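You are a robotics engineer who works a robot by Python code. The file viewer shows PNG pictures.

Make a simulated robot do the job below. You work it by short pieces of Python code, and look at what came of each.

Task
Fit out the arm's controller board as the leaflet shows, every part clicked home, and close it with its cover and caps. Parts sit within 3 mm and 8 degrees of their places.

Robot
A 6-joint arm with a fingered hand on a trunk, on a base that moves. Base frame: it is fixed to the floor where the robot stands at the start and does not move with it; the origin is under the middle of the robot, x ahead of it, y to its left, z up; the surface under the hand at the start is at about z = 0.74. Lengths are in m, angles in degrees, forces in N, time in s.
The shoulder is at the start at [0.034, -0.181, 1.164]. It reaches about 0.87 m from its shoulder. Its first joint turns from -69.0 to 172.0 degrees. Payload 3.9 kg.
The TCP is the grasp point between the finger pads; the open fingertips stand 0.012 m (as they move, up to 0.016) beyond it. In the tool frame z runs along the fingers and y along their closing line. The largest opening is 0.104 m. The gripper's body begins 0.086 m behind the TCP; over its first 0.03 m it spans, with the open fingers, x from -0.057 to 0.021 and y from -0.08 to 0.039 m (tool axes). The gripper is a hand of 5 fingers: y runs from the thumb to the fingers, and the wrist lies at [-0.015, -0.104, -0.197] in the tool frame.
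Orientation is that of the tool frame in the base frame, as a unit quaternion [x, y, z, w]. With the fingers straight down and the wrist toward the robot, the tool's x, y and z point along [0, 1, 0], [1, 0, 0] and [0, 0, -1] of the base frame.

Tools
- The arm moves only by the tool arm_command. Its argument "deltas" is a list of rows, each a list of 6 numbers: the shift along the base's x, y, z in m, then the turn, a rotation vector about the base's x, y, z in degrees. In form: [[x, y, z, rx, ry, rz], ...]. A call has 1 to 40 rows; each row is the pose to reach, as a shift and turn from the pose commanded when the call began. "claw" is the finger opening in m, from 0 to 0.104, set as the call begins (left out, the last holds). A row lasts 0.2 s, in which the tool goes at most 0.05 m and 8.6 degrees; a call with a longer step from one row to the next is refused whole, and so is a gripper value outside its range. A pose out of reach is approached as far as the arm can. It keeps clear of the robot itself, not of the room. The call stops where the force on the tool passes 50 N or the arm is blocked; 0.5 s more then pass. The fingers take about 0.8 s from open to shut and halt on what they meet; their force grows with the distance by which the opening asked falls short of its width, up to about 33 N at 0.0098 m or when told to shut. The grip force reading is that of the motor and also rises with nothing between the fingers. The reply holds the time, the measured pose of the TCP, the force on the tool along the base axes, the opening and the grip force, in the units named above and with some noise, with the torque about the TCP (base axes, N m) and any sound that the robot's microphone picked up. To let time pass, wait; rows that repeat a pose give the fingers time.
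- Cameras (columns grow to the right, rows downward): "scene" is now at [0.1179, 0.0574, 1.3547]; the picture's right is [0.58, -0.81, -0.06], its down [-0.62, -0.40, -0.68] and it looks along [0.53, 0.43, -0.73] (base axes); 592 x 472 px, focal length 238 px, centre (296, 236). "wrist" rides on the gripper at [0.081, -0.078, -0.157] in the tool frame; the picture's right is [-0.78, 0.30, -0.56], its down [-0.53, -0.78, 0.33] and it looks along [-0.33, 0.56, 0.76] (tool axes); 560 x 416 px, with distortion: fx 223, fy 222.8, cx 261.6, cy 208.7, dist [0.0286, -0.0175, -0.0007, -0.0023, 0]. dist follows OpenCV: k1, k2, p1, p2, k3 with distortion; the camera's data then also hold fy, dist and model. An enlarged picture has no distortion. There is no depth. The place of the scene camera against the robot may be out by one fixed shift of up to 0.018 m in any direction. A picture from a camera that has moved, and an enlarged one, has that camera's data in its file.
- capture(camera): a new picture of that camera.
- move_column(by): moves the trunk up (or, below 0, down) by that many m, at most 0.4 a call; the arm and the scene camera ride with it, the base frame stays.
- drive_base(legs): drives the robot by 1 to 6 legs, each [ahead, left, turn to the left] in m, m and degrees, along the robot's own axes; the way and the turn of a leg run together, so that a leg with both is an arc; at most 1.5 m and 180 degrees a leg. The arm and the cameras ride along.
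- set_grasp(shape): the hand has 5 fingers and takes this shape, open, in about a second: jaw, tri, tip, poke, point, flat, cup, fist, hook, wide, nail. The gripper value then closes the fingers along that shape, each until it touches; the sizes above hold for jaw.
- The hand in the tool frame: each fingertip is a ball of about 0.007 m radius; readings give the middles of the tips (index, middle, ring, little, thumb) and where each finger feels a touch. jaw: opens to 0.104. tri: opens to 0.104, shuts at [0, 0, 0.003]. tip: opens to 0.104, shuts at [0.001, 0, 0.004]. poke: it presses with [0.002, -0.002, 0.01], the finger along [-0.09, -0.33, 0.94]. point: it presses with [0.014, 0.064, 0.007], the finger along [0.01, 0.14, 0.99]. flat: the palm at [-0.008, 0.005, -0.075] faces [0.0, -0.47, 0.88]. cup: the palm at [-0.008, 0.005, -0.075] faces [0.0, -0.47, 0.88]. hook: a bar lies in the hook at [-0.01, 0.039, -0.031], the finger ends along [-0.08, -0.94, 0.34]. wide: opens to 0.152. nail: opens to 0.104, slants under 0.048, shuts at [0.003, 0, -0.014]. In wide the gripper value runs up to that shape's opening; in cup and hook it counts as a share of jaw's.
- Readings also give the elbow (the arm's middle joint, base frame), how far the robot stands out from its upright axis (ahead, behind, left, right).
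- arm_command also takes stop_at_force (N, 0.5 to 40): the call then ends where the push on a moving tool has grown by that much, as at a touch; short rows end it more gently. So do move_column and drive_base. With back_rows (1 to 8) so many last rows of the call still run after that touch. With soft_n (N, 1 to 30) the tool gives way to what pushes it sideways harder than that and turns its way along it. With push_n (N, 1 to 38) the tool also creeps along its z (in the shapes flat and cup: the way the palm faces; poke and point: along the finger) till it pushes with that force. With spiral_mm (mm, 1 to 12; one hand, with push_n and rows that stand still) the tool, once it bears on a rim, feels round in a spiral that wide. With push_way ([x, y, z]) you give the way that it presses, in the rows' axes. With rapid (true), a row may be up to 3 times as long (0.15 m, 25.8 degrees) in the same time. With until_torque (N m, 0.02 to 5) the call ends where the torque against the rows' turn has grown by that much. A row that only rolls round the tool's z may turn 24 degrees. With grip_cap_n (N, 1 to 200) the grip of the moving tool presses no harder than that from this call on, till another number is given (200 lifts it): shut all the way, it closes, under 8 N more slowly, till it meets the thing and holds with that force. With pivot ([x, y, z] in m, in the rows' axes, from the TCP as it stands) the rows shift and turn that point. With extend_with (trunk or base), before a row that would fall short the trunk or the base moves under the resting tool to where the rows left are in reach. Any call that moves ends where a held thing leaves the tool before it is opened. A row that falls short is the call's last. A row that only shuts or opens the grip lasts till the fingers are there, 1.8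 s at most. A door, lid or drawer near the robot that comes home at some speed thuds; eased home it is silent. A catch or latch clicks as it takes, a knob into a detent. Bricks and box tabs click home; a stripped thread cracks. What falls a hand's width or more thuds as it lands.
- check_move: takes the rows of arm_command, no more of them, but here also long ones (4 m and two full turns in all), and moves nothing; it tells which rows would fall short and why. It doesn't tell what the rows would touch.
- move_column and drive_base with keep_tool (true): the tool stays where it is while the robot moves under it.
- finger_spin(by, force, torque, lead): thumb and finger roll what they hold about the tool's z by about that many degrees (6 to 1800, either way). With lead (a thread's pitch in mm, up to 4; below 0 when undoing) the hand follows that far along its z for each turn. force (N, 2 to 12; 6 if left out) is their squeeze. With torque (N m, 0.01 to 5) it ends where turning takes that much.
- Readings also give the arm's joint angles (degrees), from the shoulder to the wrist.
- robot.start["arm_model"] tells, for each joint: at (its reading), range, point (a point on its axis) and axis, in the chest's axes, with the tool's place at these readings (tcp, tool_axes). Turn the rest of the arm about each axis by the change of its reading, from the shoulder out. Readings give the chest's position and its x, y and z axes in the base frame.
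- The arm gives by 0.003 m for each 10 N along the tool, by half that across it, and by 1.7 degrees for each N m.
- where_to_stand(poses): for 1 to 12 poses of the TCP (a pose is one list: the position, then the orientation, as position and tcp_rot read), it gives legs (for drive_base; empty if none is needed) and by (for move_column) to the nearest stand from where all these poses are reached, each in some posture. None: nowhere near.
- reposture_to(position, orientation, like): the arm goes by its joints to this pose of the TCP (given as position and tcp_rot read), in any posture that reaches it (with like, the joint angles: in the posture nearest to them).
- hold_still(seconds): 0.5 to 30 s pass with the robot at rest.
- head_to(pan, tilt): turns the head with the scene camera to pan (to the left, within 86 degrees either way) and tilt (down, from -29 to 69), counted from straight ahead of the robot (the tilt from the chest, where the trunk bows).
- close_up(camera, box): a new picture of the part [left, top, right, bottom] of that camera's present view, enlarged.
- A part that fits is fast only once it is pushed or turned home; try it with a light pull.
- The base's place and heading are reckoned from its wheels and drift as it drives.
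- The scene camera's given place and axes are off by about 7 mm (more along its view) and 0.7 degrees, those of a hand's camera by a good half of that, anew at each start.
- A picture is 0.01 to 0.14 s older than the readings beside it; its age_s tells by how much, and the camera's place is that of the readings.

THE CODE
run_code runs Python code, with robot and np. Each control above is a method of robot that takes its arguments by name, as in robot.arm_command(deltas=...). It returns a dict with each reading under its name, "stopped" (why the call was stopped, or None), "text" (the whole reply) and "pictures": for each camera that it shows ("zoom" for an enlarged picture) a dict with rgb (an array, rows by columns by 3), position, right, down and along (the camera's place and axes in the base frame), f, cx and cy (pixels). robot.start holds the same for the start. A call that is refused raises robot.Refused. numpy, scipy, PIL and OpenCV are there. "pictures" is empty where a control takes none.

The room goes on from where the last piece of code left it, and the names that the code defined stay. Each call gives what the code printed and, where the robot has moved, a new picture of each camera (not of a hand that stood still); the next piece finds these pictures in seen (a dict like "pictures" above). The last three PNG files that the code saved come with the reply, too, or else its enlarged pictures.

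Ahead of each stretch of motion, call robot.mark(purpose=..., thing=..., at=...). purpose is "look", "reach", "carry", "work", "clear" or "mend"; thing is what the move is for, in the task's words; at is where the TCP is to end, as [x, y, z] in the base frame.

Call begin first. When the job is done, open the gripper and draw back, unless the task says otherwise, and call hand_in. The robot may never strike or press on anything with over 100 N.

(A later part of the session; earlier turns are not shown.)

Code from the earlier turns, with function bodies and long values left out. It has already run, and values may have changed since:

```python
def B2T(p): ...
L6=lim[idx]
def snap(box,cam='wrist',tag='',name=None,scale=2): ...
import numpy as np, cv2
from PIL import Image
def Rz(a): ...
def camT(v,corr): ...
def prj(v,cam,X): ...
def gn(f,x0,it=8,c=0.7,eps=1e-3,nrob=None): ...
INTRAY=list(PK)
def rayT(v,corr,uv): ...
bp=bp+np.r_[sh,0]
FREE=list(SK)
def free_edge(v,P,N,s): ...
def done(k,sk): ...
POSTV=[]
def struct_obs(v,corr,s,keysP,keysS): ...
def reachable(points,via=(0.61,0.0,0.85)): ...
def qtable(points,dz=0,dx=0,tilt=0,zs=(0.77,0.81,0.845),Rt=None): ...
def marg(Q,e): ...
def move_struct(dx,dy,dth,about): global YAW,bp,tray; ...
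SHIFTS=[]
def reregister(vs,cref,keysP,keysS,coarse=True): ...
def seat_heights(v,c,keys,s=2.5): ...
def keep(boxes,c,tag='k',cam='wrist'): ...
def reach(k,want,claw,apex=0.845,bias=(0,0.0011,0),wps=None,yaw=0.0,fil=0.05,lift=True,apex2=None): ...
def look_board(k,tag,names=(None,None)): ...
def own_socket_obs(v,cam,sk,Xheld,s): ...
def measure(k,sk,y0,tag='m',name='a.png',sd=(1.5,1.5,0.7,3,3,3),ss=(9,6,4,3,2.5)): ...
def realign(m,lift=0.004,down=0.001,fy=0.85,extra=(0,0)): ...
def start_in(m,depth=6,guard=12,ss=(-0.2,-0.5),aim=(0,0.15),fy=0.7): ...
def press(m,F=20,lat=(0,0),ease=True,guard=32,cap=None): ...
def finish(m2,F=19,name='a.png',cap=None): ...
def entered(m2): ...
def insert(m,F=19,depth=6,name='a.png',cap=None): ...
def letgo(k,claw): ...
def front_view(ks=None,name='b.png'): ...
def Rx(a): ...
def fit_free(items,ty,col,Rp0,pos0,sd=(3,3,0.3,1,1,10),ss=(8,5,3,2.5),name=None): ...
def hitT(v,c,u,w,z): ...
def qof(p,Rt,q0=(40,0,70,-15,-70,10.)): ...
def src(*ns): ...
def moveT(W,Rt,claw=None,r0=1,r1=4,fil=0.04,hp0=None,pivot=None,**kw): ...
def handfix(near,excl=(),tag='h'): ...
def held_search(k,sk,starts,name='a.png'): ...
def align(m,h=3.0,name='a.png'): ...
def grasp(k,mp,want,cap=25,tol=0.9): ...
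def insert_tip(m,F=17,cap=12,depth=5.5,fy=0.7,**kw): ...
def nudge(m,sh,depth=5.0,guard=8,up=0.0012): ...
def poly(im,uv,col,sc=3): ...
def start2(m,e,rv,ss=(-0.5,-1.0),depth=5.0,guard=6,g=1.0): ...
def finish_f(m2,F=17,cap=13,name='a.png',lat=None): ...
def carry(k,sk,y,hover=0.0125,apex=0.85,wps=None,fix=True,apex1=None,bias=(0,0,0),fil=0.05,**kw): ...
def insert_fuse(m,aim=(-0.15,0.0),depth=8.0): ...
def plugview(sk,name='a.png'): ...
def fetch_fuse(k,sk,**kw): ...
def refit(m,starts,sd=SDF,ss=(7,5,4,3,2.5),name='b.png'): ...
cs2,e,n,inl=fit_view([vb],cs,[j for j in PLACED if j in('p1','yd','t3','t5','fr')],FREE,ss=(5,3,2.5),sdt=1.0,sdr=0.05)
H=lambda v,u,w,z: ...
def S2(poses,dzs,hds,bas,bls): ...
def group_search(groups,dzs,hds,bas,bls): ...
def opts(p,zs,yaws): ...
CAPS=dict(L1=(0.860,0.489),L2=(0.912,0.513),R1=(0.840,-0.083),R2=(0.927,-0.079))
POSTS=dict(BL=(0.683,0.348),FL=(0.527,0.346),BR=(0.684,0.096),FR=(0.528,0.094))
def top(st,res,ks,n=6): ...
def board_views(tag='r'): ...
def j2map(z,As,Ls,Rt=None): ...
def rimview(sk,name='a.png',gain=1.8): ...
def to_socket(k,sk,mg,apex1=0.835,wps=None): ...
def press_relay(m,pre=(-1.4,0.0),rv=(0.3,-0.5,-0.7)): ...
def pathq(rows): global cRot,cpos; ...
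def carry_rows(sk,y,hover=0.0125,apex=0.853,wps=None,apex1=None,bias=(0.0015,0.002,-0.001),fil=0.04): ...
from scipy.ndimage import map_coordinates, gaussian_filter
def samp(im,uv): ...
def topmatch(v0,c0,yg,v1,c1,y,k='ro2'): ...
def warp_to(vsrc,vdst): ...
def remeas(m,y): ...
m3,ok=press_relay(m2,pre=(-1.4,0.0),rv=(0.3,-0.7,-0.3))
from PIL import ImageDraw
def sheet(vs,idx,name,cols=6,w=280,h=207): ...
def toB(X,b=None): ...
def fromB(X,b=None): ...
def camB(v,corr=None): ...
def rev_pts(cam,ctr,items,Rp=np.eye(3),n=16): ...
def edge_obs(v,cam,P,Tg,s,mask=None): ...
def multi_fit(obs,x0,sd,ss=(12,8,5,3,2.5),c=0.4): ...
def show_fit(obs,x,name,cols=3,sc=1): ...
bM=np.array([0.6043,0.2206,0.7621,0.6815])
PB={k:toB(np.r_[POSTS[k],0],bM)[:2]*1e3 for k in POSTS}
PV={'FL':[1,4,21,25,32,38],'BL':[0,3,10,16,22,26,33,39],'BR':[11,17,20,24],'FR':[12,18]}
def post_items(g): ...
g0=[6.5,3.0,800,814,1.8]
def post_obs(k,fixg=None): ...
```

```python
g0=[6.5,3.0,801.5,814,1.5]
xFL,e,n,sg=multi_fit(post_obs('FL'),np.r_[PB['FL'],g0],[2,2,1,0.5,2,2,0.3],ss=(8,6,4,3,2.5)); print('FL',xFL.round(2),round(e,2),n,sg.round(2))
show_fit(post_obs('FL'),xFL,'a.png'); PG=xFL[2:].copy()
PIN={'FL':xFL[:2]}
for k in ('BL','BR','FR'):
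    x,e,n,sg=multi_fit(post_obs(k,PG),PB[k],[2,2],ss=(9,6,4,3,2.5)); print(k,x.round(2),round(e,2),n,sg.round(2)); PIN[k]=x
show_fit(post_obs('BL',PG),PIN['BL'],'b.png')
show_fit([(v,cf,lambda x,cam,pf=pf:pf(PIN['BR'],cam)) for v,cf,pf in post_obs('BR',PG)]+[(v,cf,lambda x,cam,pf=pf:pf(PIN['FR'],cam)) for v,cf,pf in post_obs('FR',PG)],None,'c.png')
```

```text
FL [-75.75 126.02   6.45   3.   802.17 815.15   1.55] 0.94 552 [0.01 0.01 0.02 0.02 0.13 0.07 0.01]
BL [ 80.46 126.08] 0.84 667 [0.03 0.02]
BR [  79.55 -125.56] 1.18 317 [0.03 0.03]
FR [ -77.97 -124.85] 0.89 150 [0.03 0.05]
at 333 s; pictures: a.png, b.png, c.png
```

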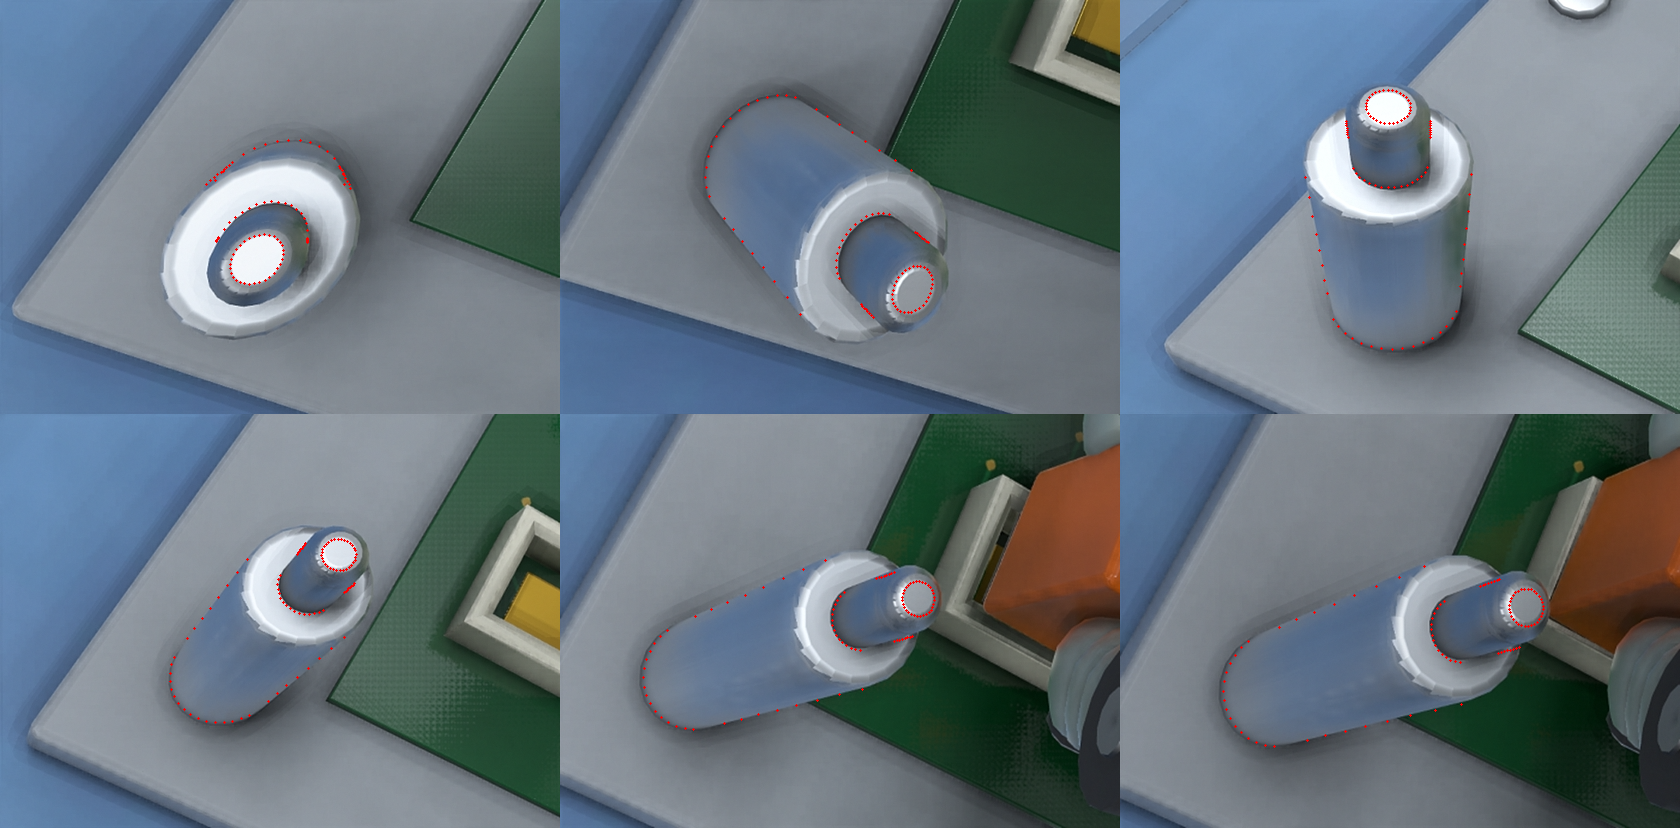

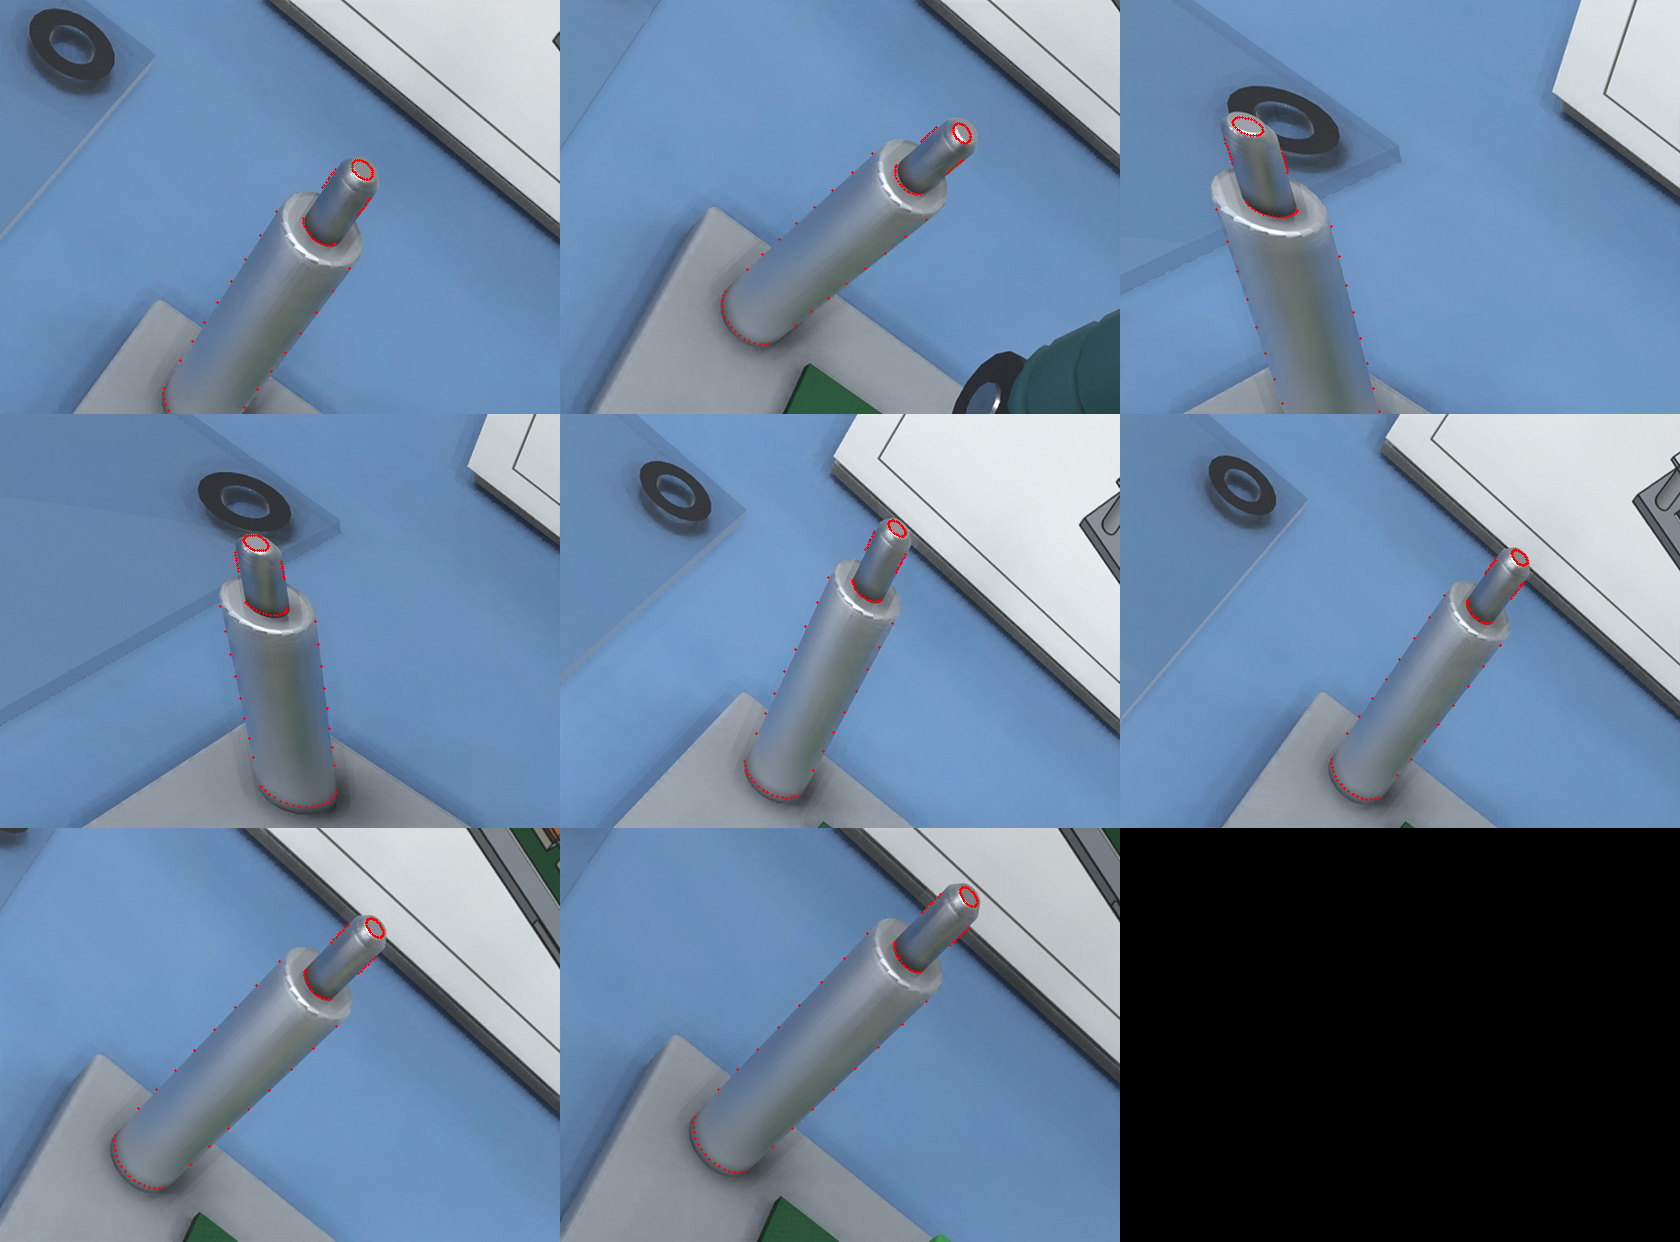

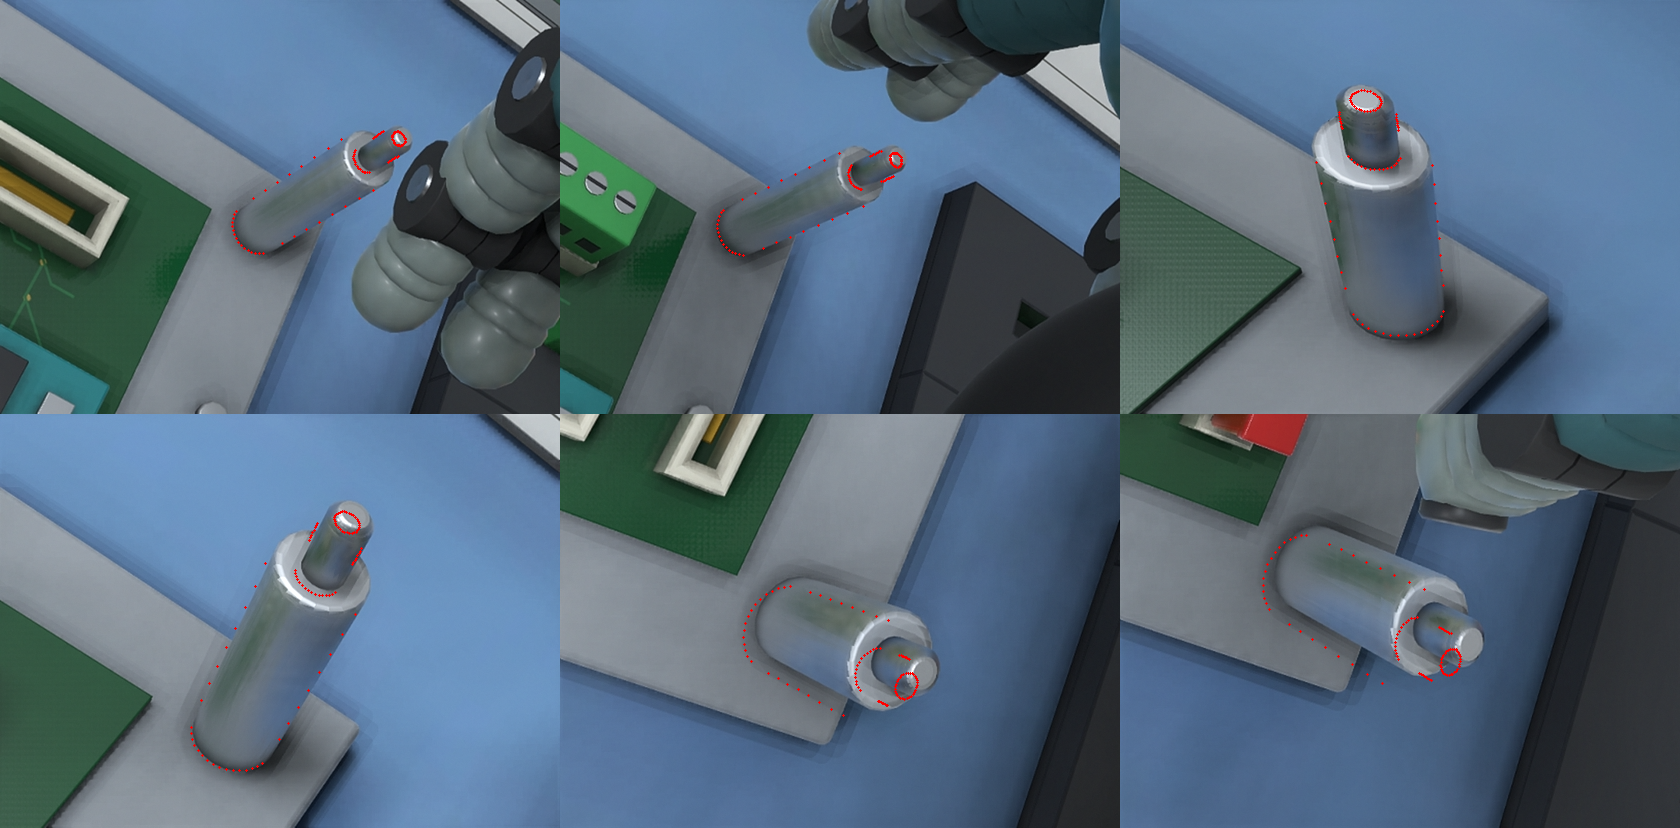

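```python
for k,x0 in (('BR',[80.3,-126]),('FR',[-75.8,-126])):
    for sel in ([0,1],[2],[3]) if k=='BR' else ([0],[1]):
        ob=[post_obs(k,PG)[j] for j in sel]
        x,e,n,sg=multi_fit(ob,x0,[2,2],ss=(6,4,3,2.5)); print(k,sel,x.round(2),round(e,2),n)
PIN={'FL':np.array([-75.75,126.0]),'BL':np.array([80.35,126.05]),'BR':np.array([80.3,-126.0]),'FR':np.array([-75.8,-126.05])}
show_fit([(v,cf,lambda x,cam,pf=pf:pf(PIN['BR'],cam)) for v,cf,pf in post_obs('BR',PG)]+[(v,cf,lambda x,cam,pf=pf:pf(PIN['FR'],cam)) for v,cf,pf in post_obs('FR',PG)],None,'c.png')
# rings: dark blobs
from scipy import ndimage as ndi
def blob(v):
    im=gaussian_filter(v['rgb'].astype(float),(1,1,0)); mk=(im[...,2]<95)&(np.abs(im[...,2]-im[...,0])<22)
    lab,n=ndi.label(mk); best=None
    for j in range(1,n+1):
        a=lab==j; f_=ndi.binary_fill_holes(a)
        if a.sum()>600 and f_.sum()>1.12*a.sum() and (best is None or a.sum()>best[0]): best=(a.sum(),ndi.center_of_mass(f_)[::-1])
    return best
RV={'far':[0,5,14,16,22,26,36,42],'near':[7,27,35,41],'farL':[6]}
for k in RV:
    for i in RV[k]:
        v=POSTV[i]; b=blob(v)
        if b: o,d=rayT(v,v['corr'],b[1]); print(k,i,(toB(o+d*(0.745-o[2])/d[2],v['bp'])*1e3).round(1))
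```

```text
BR [0, 1] [  80.63 -126.07] 0.94 184
BR [2] [  79.5  -125.39] 0.41 95
BR [3] [  80.79 -125.63] 0.3 93
FR [0] [ -75.92 -126.44] 0.52 81
FR [1] [ -75.43 -126.75] 1.19 83
far 0 [137.1 180.5 745. ]
far 5 [137.4 180.9 745. ]
far 14 [136.4 180.2 745. ]
far 16 [136.1 179.  745. ]
far 22 [138.  180.6 745. ]
far 26 [136.6 180.7 745. ]
far 36 [136.7 180.9 745. ]
far 42 [136.7 180.9 745. ]
near 7 [-113.4  181.2  745. ]
near 27 [-113.7  180.9  745. ]
near 35 [-113.4  181.2  745. ]
near 41 [-113.4  181.2  745. ]
farL 6 [138.2 336.9 745. ]
at 333 s; pictures: c.png
```

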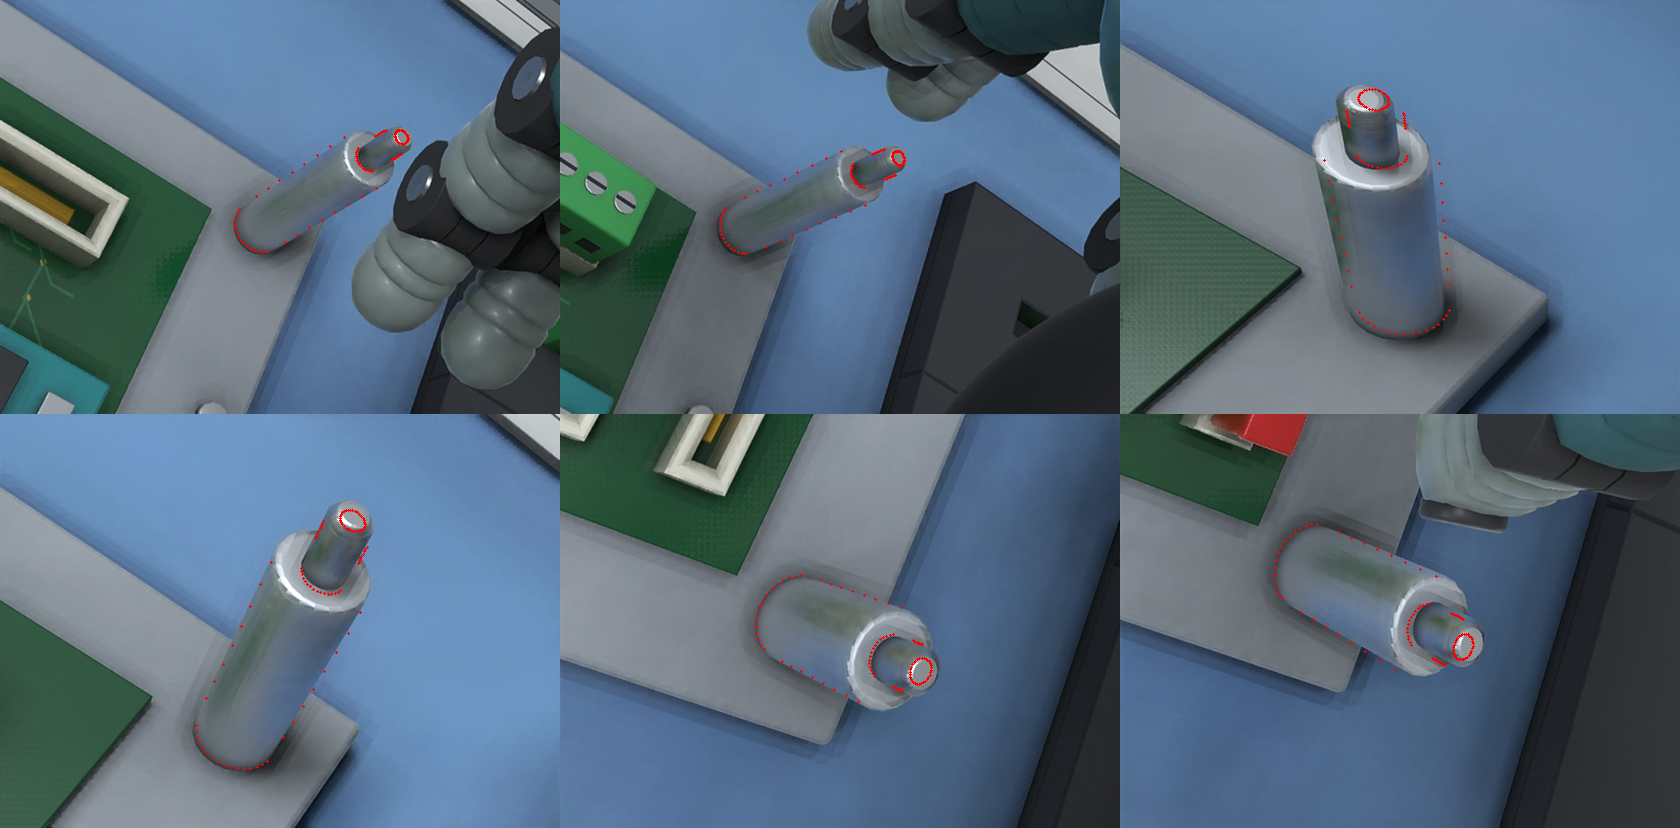

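```python
PIN={'FL':np.array([-75.75,126.0]),'BL':np.array([80.3,126.0]),'BR':np.array([80.3,-126.0]),'FR':np.array([-75.75,-126.1])}
# cover frame: long side along its x; x=[a,l,yaw,ztop,r_out,r_in]
RG={'far':(126,-78),'near':(-126,-78),'farL':(126,78),'nearL':(-126,78)}
def cov_pt(x,p): return np.r_[x[:2],0]*1e-3+Rz(x[2])@np.r_[p[0],p[1],0]*1e-3
def ring_obs(i,k): return (POSTV[i],(lambda x:camB(POSTV[i])),(lambda x,cam:rev_pts(cam,cov_pt(x,RG[k]),[('circ',x[4],x[3],'all'),('circ',x[5],x[3],'all')])))
ob=[ring_obs(i,k) for k in RV for i in RV[k] if i not in (14,16,22)]
xc,e,n,sg=multi_fit(ob,[12.2,259.5,0,744.2,8.5,4.3],[3,3,1,2,1,1],ss=(9,6,4,3,2.5)); print(xc.round(2),round(e,2),n,sg.round(2))
show_fit(ob,xc,'a.png',cols=4)
def box_pts(cam,ctr,Rp,L,Wd,z0,z1,rr=0.0,n=10):
    """outline of a box with rounded edges (mm)"""
    cl=Rp.T@(cam[0]-ctr)*1e3; h=np.array([L/2-rr,Wd/2-rr,(z1-z0)/2-rr]); mid=np.array([0,0,(z0+z1)/2]); P=[];Tg=[]
    for ax in range(3):
        o=[j for j in range(3) if j!=ax]
        for s0 in (1,-1):
            for s1 in (1,-1):
                c_=mid.copy(); c_[o[0]]+=s0*h[o[0]]; c_[o[1]]+=s1*h[o[1]]; d=cl-c_; d[ax]=0
                if (d[o[0]]*s0>0)==(d[o[1]]*s1>0): continue
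                t=np.eye(3)[ax]; nn=np.cross(t,d); nn/=np.linalg.norm(nn)
                if nn[o[0]]*s0+nn[o[1]]*s1<0: nn=-nn
                for u in np.linspace(-0.85,0.85,n): P.append(c_+t*u*h[ax]+nn*rr); Tg.append(t)
    return np.array(P)@Rp.T*1e-3+ctr,np.array(Tg)@Rp.T
def hobs(i): return (POSTV[i],(lambda x:camB(POSTV[i])),(lambda x,cam:box_pts(cam,np.r_[x[:2],0]*1e-3,Rz(x[2]),x[3],x[4],x[5],x[6],x[7])))
obh=[hobs(i) for i in (8,23,28,34,40)]
xh,e,n,sg=multi_fit(obh,[xc[0],xc[1],xc[2],60,24,xc[3],766,2],[1,1,1,5,3,0.5,3,1],ss=(20,12,7,4,3)); print(xh.round(2),round(e,2),n,sg.round(2))
show_fit(obh,xh,'b.png')
```

```text
[ 12.79 258.98  -0.02 744.12   7.93   4.28] 0.62 593 [0.02 0.02 0.01 0.05 0.02 0.02]
[ 13.06 259.16  -0.    59.57  21.51 743.81 765.23   2.36] 0.25 238 [0.14 0.11 0.12 0.37 0.33 0.29 0.2  0.58]
at 333 s; pictures: b.png
```

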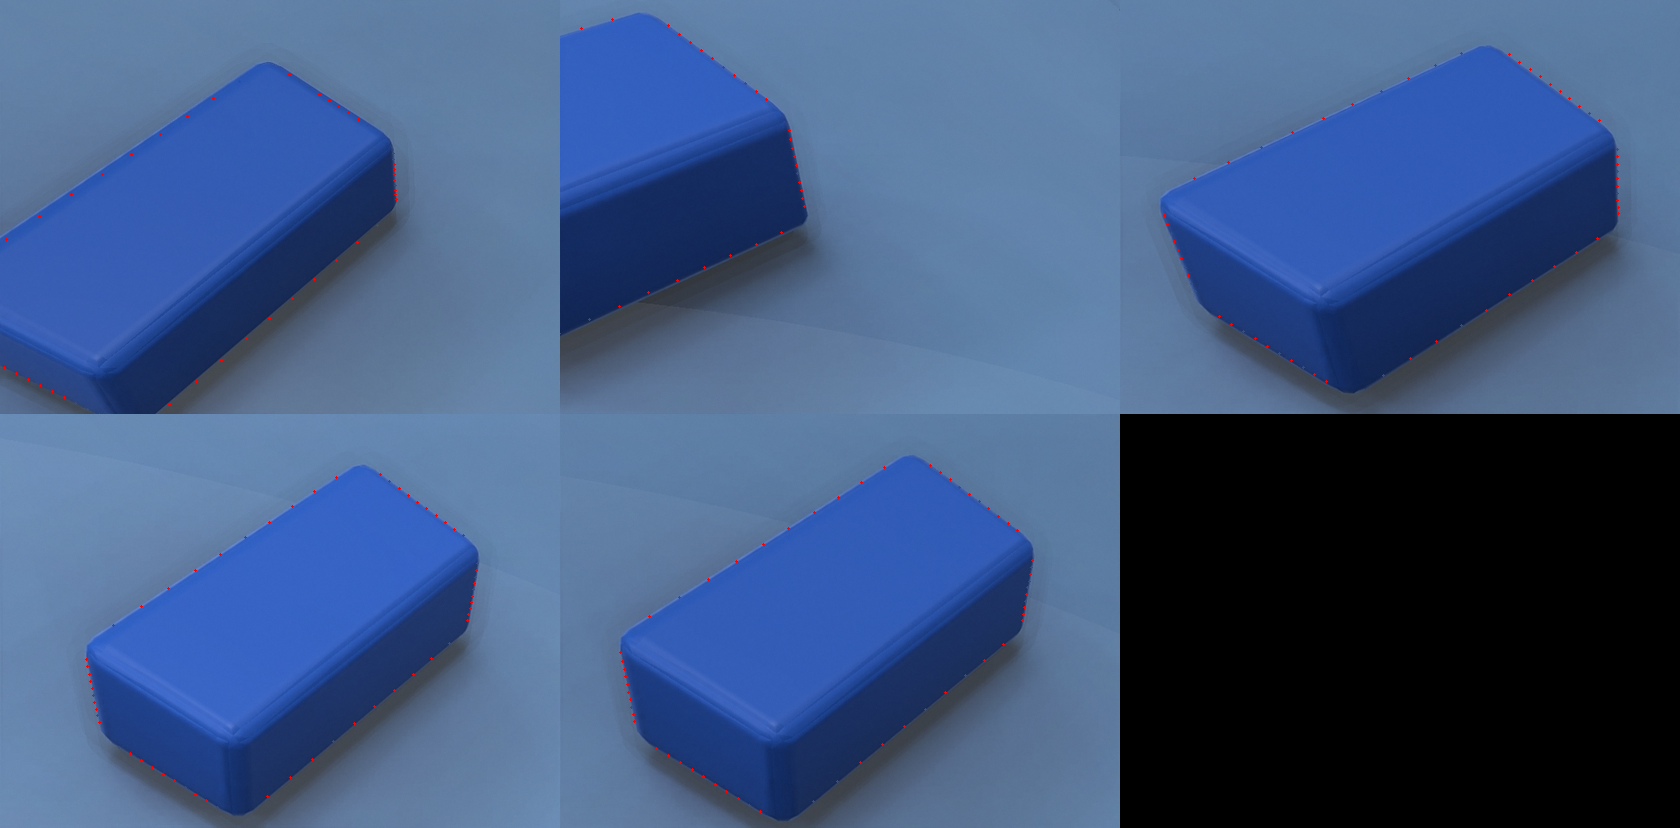

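```python
CB={k:toB(np.r_[CAPS[k][:2],0],bM)[:2]*1e3 for k in CAPS}; print(CB)
def cap_items(g):
    rc,z0,z1,rt,zl=g
    return [('sil',rc,z0+1.5,z1-2.5),('circ',rc,z0,'near'),('circ',rt,z1,'far'),('circ',rc,zl,'near')]
def cobs(i,j): return (POSTV[i],(lambda x:camB(POSTV[i])),(lambda x,cam:rev_pts(cam,np.r_[x[5+2*j:7+2*j]*1e-3,0],cap_items(x[:5]))))
obc=[cobs(2,0),cobs(9,0),cobs(37,0),cobs(43,0),cobs(19,1),cobs(31,1),cobs(19,2),cobs(31,2)]
x0=np.r_[9.5,740.7,756,8.5,752,CB['L1'],CB['R1'],CB['R2']]
show_fit(obc,x0,'a.png',cols=4)
p=robot.capture(camera='wrist')['pictures']['wrist']
z=snap([385,95,475,170],cam='wrist',name='b.png',tag='leaf'); z=snap([425,135,515,205],cam='wrist',name='c.png',tag='leaf')
```

```text
{'L1': array([258.8743, 265.3397]), 'L2': array([311.1561, 288.7195]), 'R1': array([ 232.0723, -306.382 ]), 'R2': array([ 319.1137, -303.417 ])}
at 333 s; pictures: b.png, c.png
```

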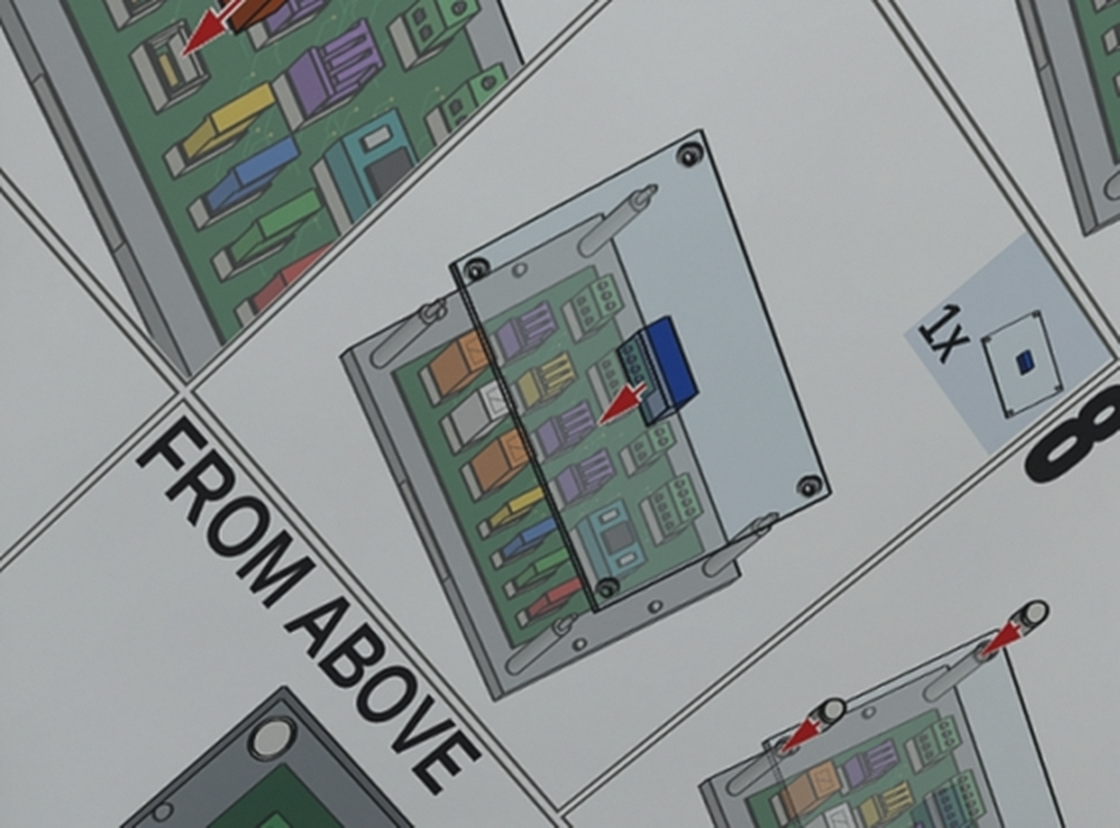

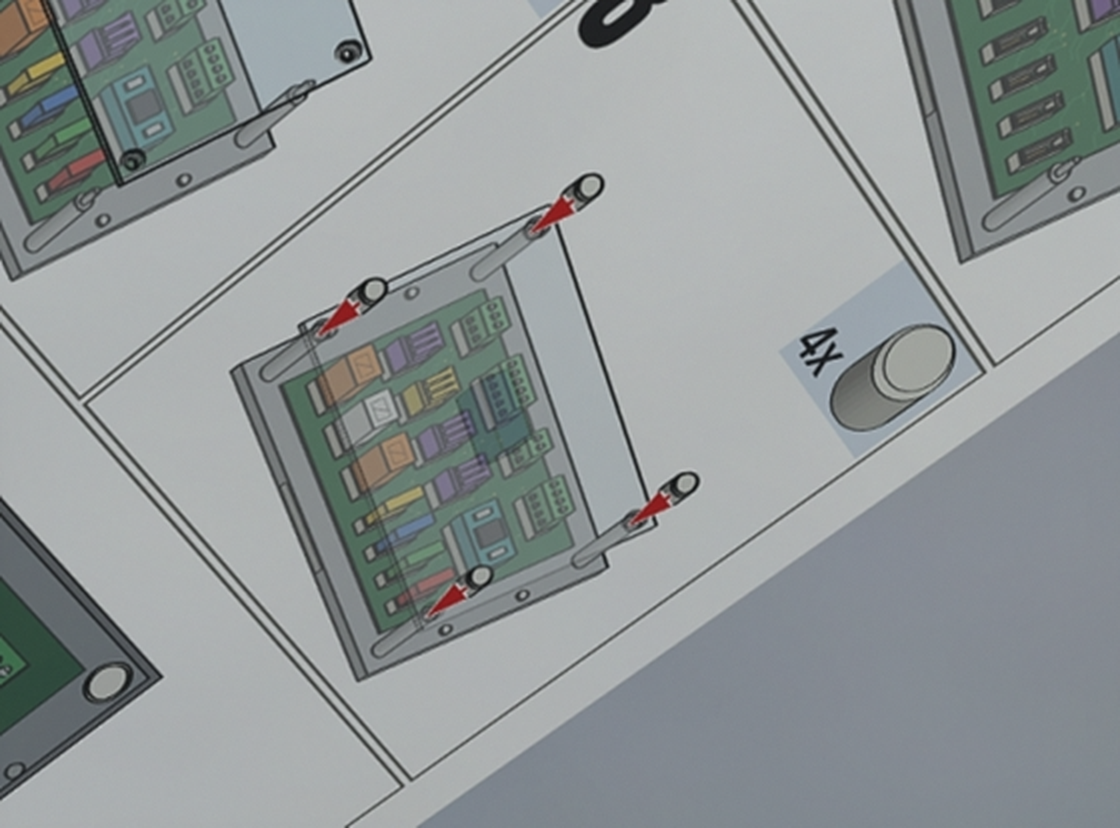

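View a.png

```text
The path a.png is not an absolute path, it should start with `/`. Maybe you meant /a.png?
```

```python
show_fit(obc,x0,'a.png',cols=4)
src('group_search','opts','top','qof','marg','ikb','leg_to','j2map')
```

```text
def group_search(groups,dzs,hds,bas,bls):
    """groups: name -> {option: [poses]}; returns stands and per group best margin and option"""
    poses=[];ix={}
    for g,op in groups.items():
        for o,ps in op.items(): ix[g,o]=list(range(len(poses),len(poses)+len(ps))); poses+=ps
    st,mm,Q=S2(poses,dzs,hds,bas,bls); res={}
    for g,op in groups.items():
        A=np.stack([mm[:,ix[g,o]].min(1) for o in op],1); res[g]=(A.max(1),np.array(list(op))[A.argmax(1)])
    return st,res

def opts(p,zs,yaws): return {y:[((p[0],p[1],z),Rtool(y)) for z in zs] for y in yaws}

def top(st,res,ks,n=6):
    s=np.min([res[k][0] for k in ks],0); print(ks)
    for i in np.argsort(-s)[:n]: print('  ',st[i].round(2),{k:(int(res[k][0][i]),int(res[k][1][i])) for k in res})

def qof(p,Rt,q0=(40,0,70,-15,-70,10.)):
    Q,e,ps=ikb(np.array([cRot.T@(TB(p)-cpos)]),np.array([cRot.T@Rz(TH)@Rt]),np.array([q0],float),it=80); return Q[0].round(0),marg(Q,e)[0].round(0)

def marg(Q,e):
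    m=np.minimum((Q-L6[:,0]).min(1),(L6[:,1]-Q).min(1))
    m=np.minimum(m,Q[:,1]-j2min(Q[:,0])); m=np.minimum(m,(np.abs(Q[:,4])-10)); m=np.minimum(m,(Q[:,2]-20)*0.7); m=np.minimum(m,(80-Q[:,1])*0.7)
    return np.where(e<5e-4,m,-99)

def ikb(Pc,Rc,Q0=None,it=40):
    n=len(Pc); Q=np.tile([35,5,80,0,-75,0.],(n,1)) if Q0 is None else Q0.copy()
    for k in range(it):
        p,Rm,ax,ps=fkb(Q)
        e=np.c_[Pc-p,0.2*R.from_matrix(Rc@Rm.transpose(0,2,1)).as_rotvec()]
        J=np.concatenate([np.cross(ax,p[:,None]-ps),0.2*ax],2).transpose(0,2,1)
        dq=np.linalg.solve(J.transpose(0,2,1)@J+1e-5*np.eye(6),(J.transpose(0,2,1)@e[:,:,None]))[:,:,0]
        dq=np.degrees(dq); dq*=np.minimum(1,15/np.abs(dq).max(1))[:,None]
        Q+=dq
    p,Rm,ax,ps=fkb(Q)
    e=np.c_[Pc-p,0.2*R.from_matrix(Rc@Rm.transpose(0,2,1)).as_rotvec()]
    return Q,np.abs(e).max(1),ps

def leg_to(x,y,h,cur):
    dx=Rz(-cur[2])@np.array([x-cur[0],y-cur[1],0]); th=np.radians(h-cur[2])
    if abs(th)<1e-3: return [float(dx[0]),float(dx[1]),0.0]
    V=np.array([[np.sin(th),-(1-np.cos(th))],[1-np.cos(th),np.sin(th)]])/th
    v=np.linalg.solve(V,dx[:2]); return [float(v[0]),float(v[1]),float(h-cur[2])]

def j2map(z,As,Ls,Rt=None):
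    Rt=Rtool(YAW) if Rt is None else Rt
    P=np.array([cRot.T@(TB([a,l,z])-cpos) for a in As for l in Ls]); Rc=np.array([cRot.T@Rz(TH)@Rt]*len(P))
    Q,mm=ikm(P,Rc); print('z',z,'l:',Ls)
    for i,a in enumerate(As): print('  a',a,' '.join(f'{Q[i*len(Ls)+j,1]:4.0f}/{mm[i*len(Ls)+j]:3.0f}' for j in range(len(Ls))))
at 333 s; pictures: none, as the robot has not moved
```

```python
xk,e,n,sg=multi_fit(obc,x0,[1,0.5,2,1,2,3,3,3,3,3,3],ss=(16,10,6,4,3)); print(xk.round(2),round(e,2),n,sg.round(2))
show_fit(obc,xk,'capfit.png',cols=4)
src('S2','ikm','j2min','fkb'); print(L6)
import os,time; print(os.getcwd())
```

```text
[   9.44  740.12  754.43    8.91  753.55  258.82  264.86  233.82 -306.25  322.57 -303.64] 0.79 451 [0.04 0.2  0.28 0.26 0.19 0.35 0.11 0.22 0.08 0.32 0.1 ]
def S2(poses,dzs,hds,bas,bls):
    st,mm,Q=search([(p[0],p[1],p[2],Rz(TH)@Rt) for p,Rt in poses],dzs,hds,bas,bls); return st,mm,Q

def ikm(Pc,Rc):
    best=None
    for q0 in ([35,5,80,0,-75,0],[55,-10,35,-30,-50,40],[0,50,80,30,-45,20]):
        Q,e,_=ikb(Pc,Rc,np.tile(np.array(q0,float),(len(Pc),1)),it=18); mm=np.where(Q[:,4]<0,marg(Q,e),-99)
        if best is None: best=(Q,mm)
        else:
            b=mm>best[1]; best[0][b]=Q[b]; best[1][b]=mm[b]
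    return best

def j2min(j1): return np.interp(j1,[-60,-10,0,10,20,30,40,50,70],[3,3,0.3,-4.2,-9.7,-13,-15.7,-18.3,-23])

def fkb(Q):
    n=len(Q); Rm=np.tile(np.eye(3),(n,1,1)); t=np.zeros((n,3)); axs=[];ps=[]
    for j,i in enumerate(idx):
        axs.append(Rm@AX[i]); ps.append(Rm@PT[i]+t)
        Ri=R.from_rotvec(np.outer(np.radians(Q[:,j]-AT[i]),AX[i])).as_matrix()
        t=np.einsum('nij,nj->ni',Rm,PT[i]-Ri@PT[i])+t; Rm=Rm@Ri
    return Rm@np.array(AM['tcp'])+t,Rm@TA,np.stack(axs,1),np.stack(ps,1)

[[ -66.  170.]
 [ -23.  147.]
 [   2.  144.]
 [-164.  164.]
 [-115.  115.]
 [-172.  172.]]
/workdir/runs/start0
at 333 s; pictures: none, as the robot has not moved
```

View /workdir/runs/start0/capfit.png

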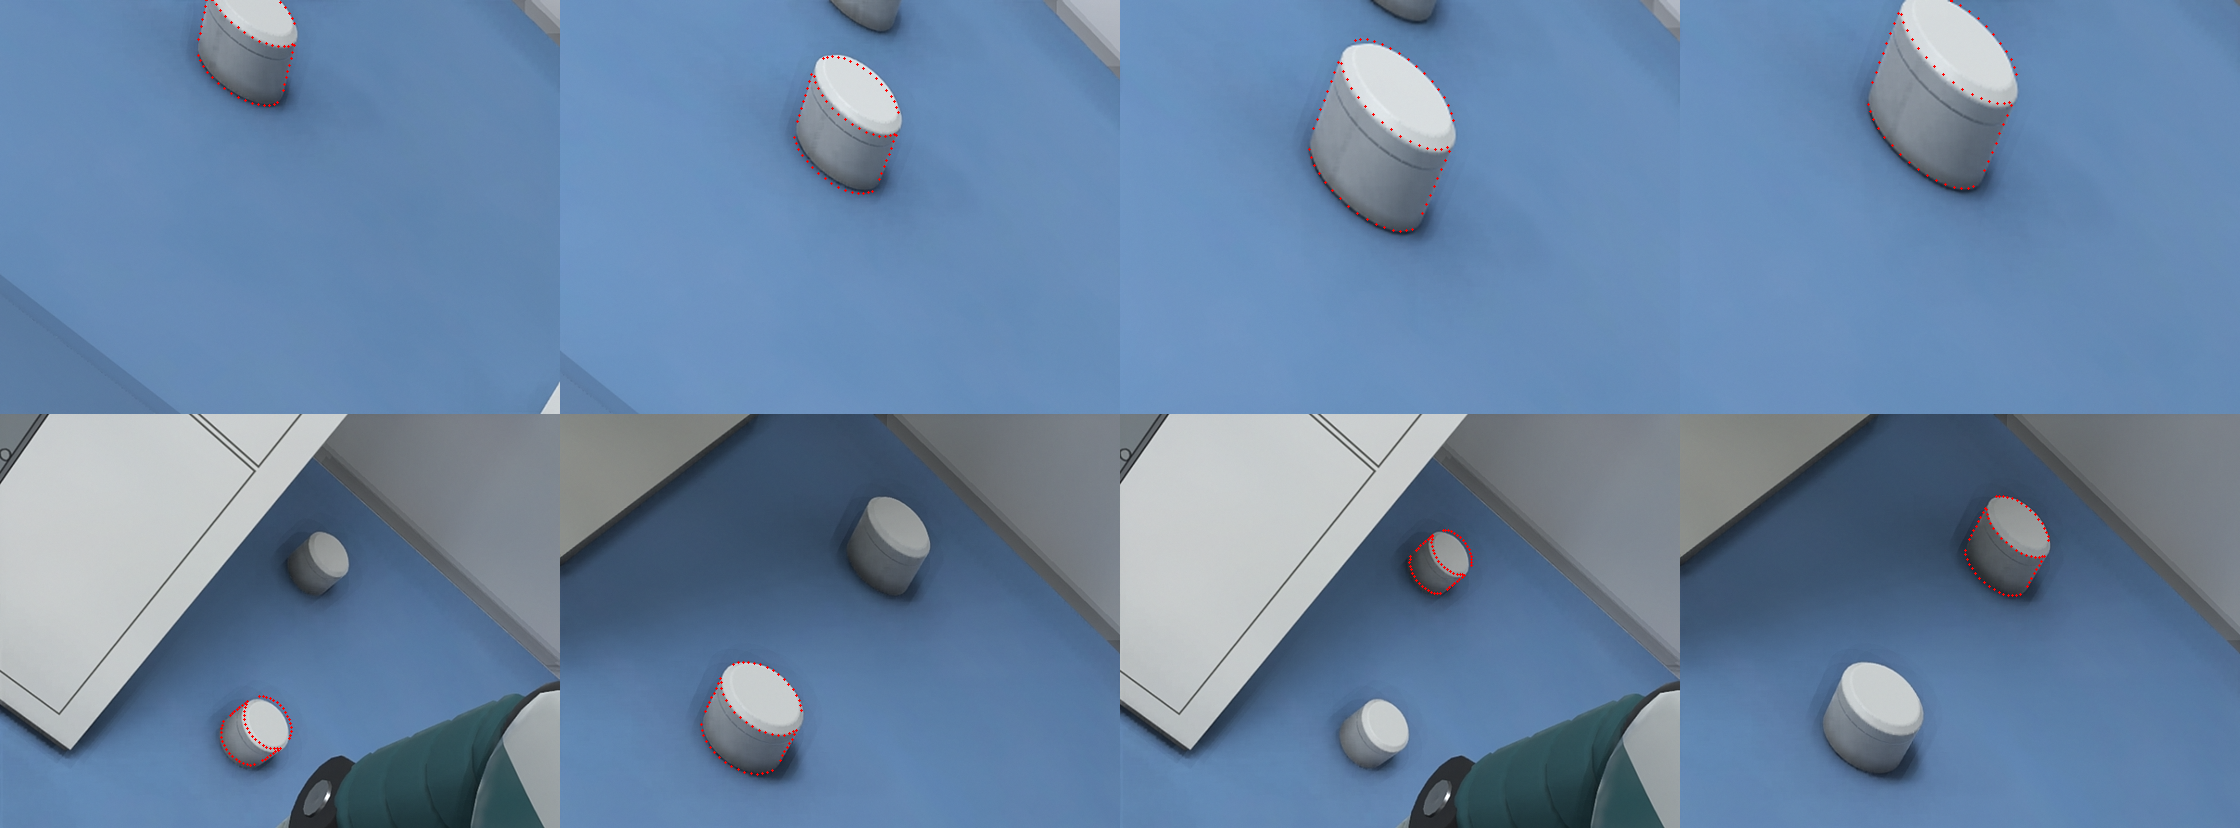

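```python
z1=snap([100,170,280,300],cam='scene',name='a.png',tag='wall'); z2=snap([365,190,455,260],cam='scene',name='b.png',tag='wall')
Image.fromarray(POSTV[29]['rgb'][:230,80:400]).resize((1280,920),Image.BICUBIC).save('c.png')
print(cs2); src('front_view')
```

```text
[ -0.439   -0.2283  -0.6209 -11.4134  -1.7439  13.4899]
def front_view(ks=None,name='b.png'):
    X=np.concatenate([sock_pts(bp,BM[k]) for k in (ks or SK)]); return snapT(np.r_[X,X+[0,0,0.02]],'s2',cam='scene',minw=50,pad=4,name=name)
at 333 s; pictures: a.png, b.png, c.png
```

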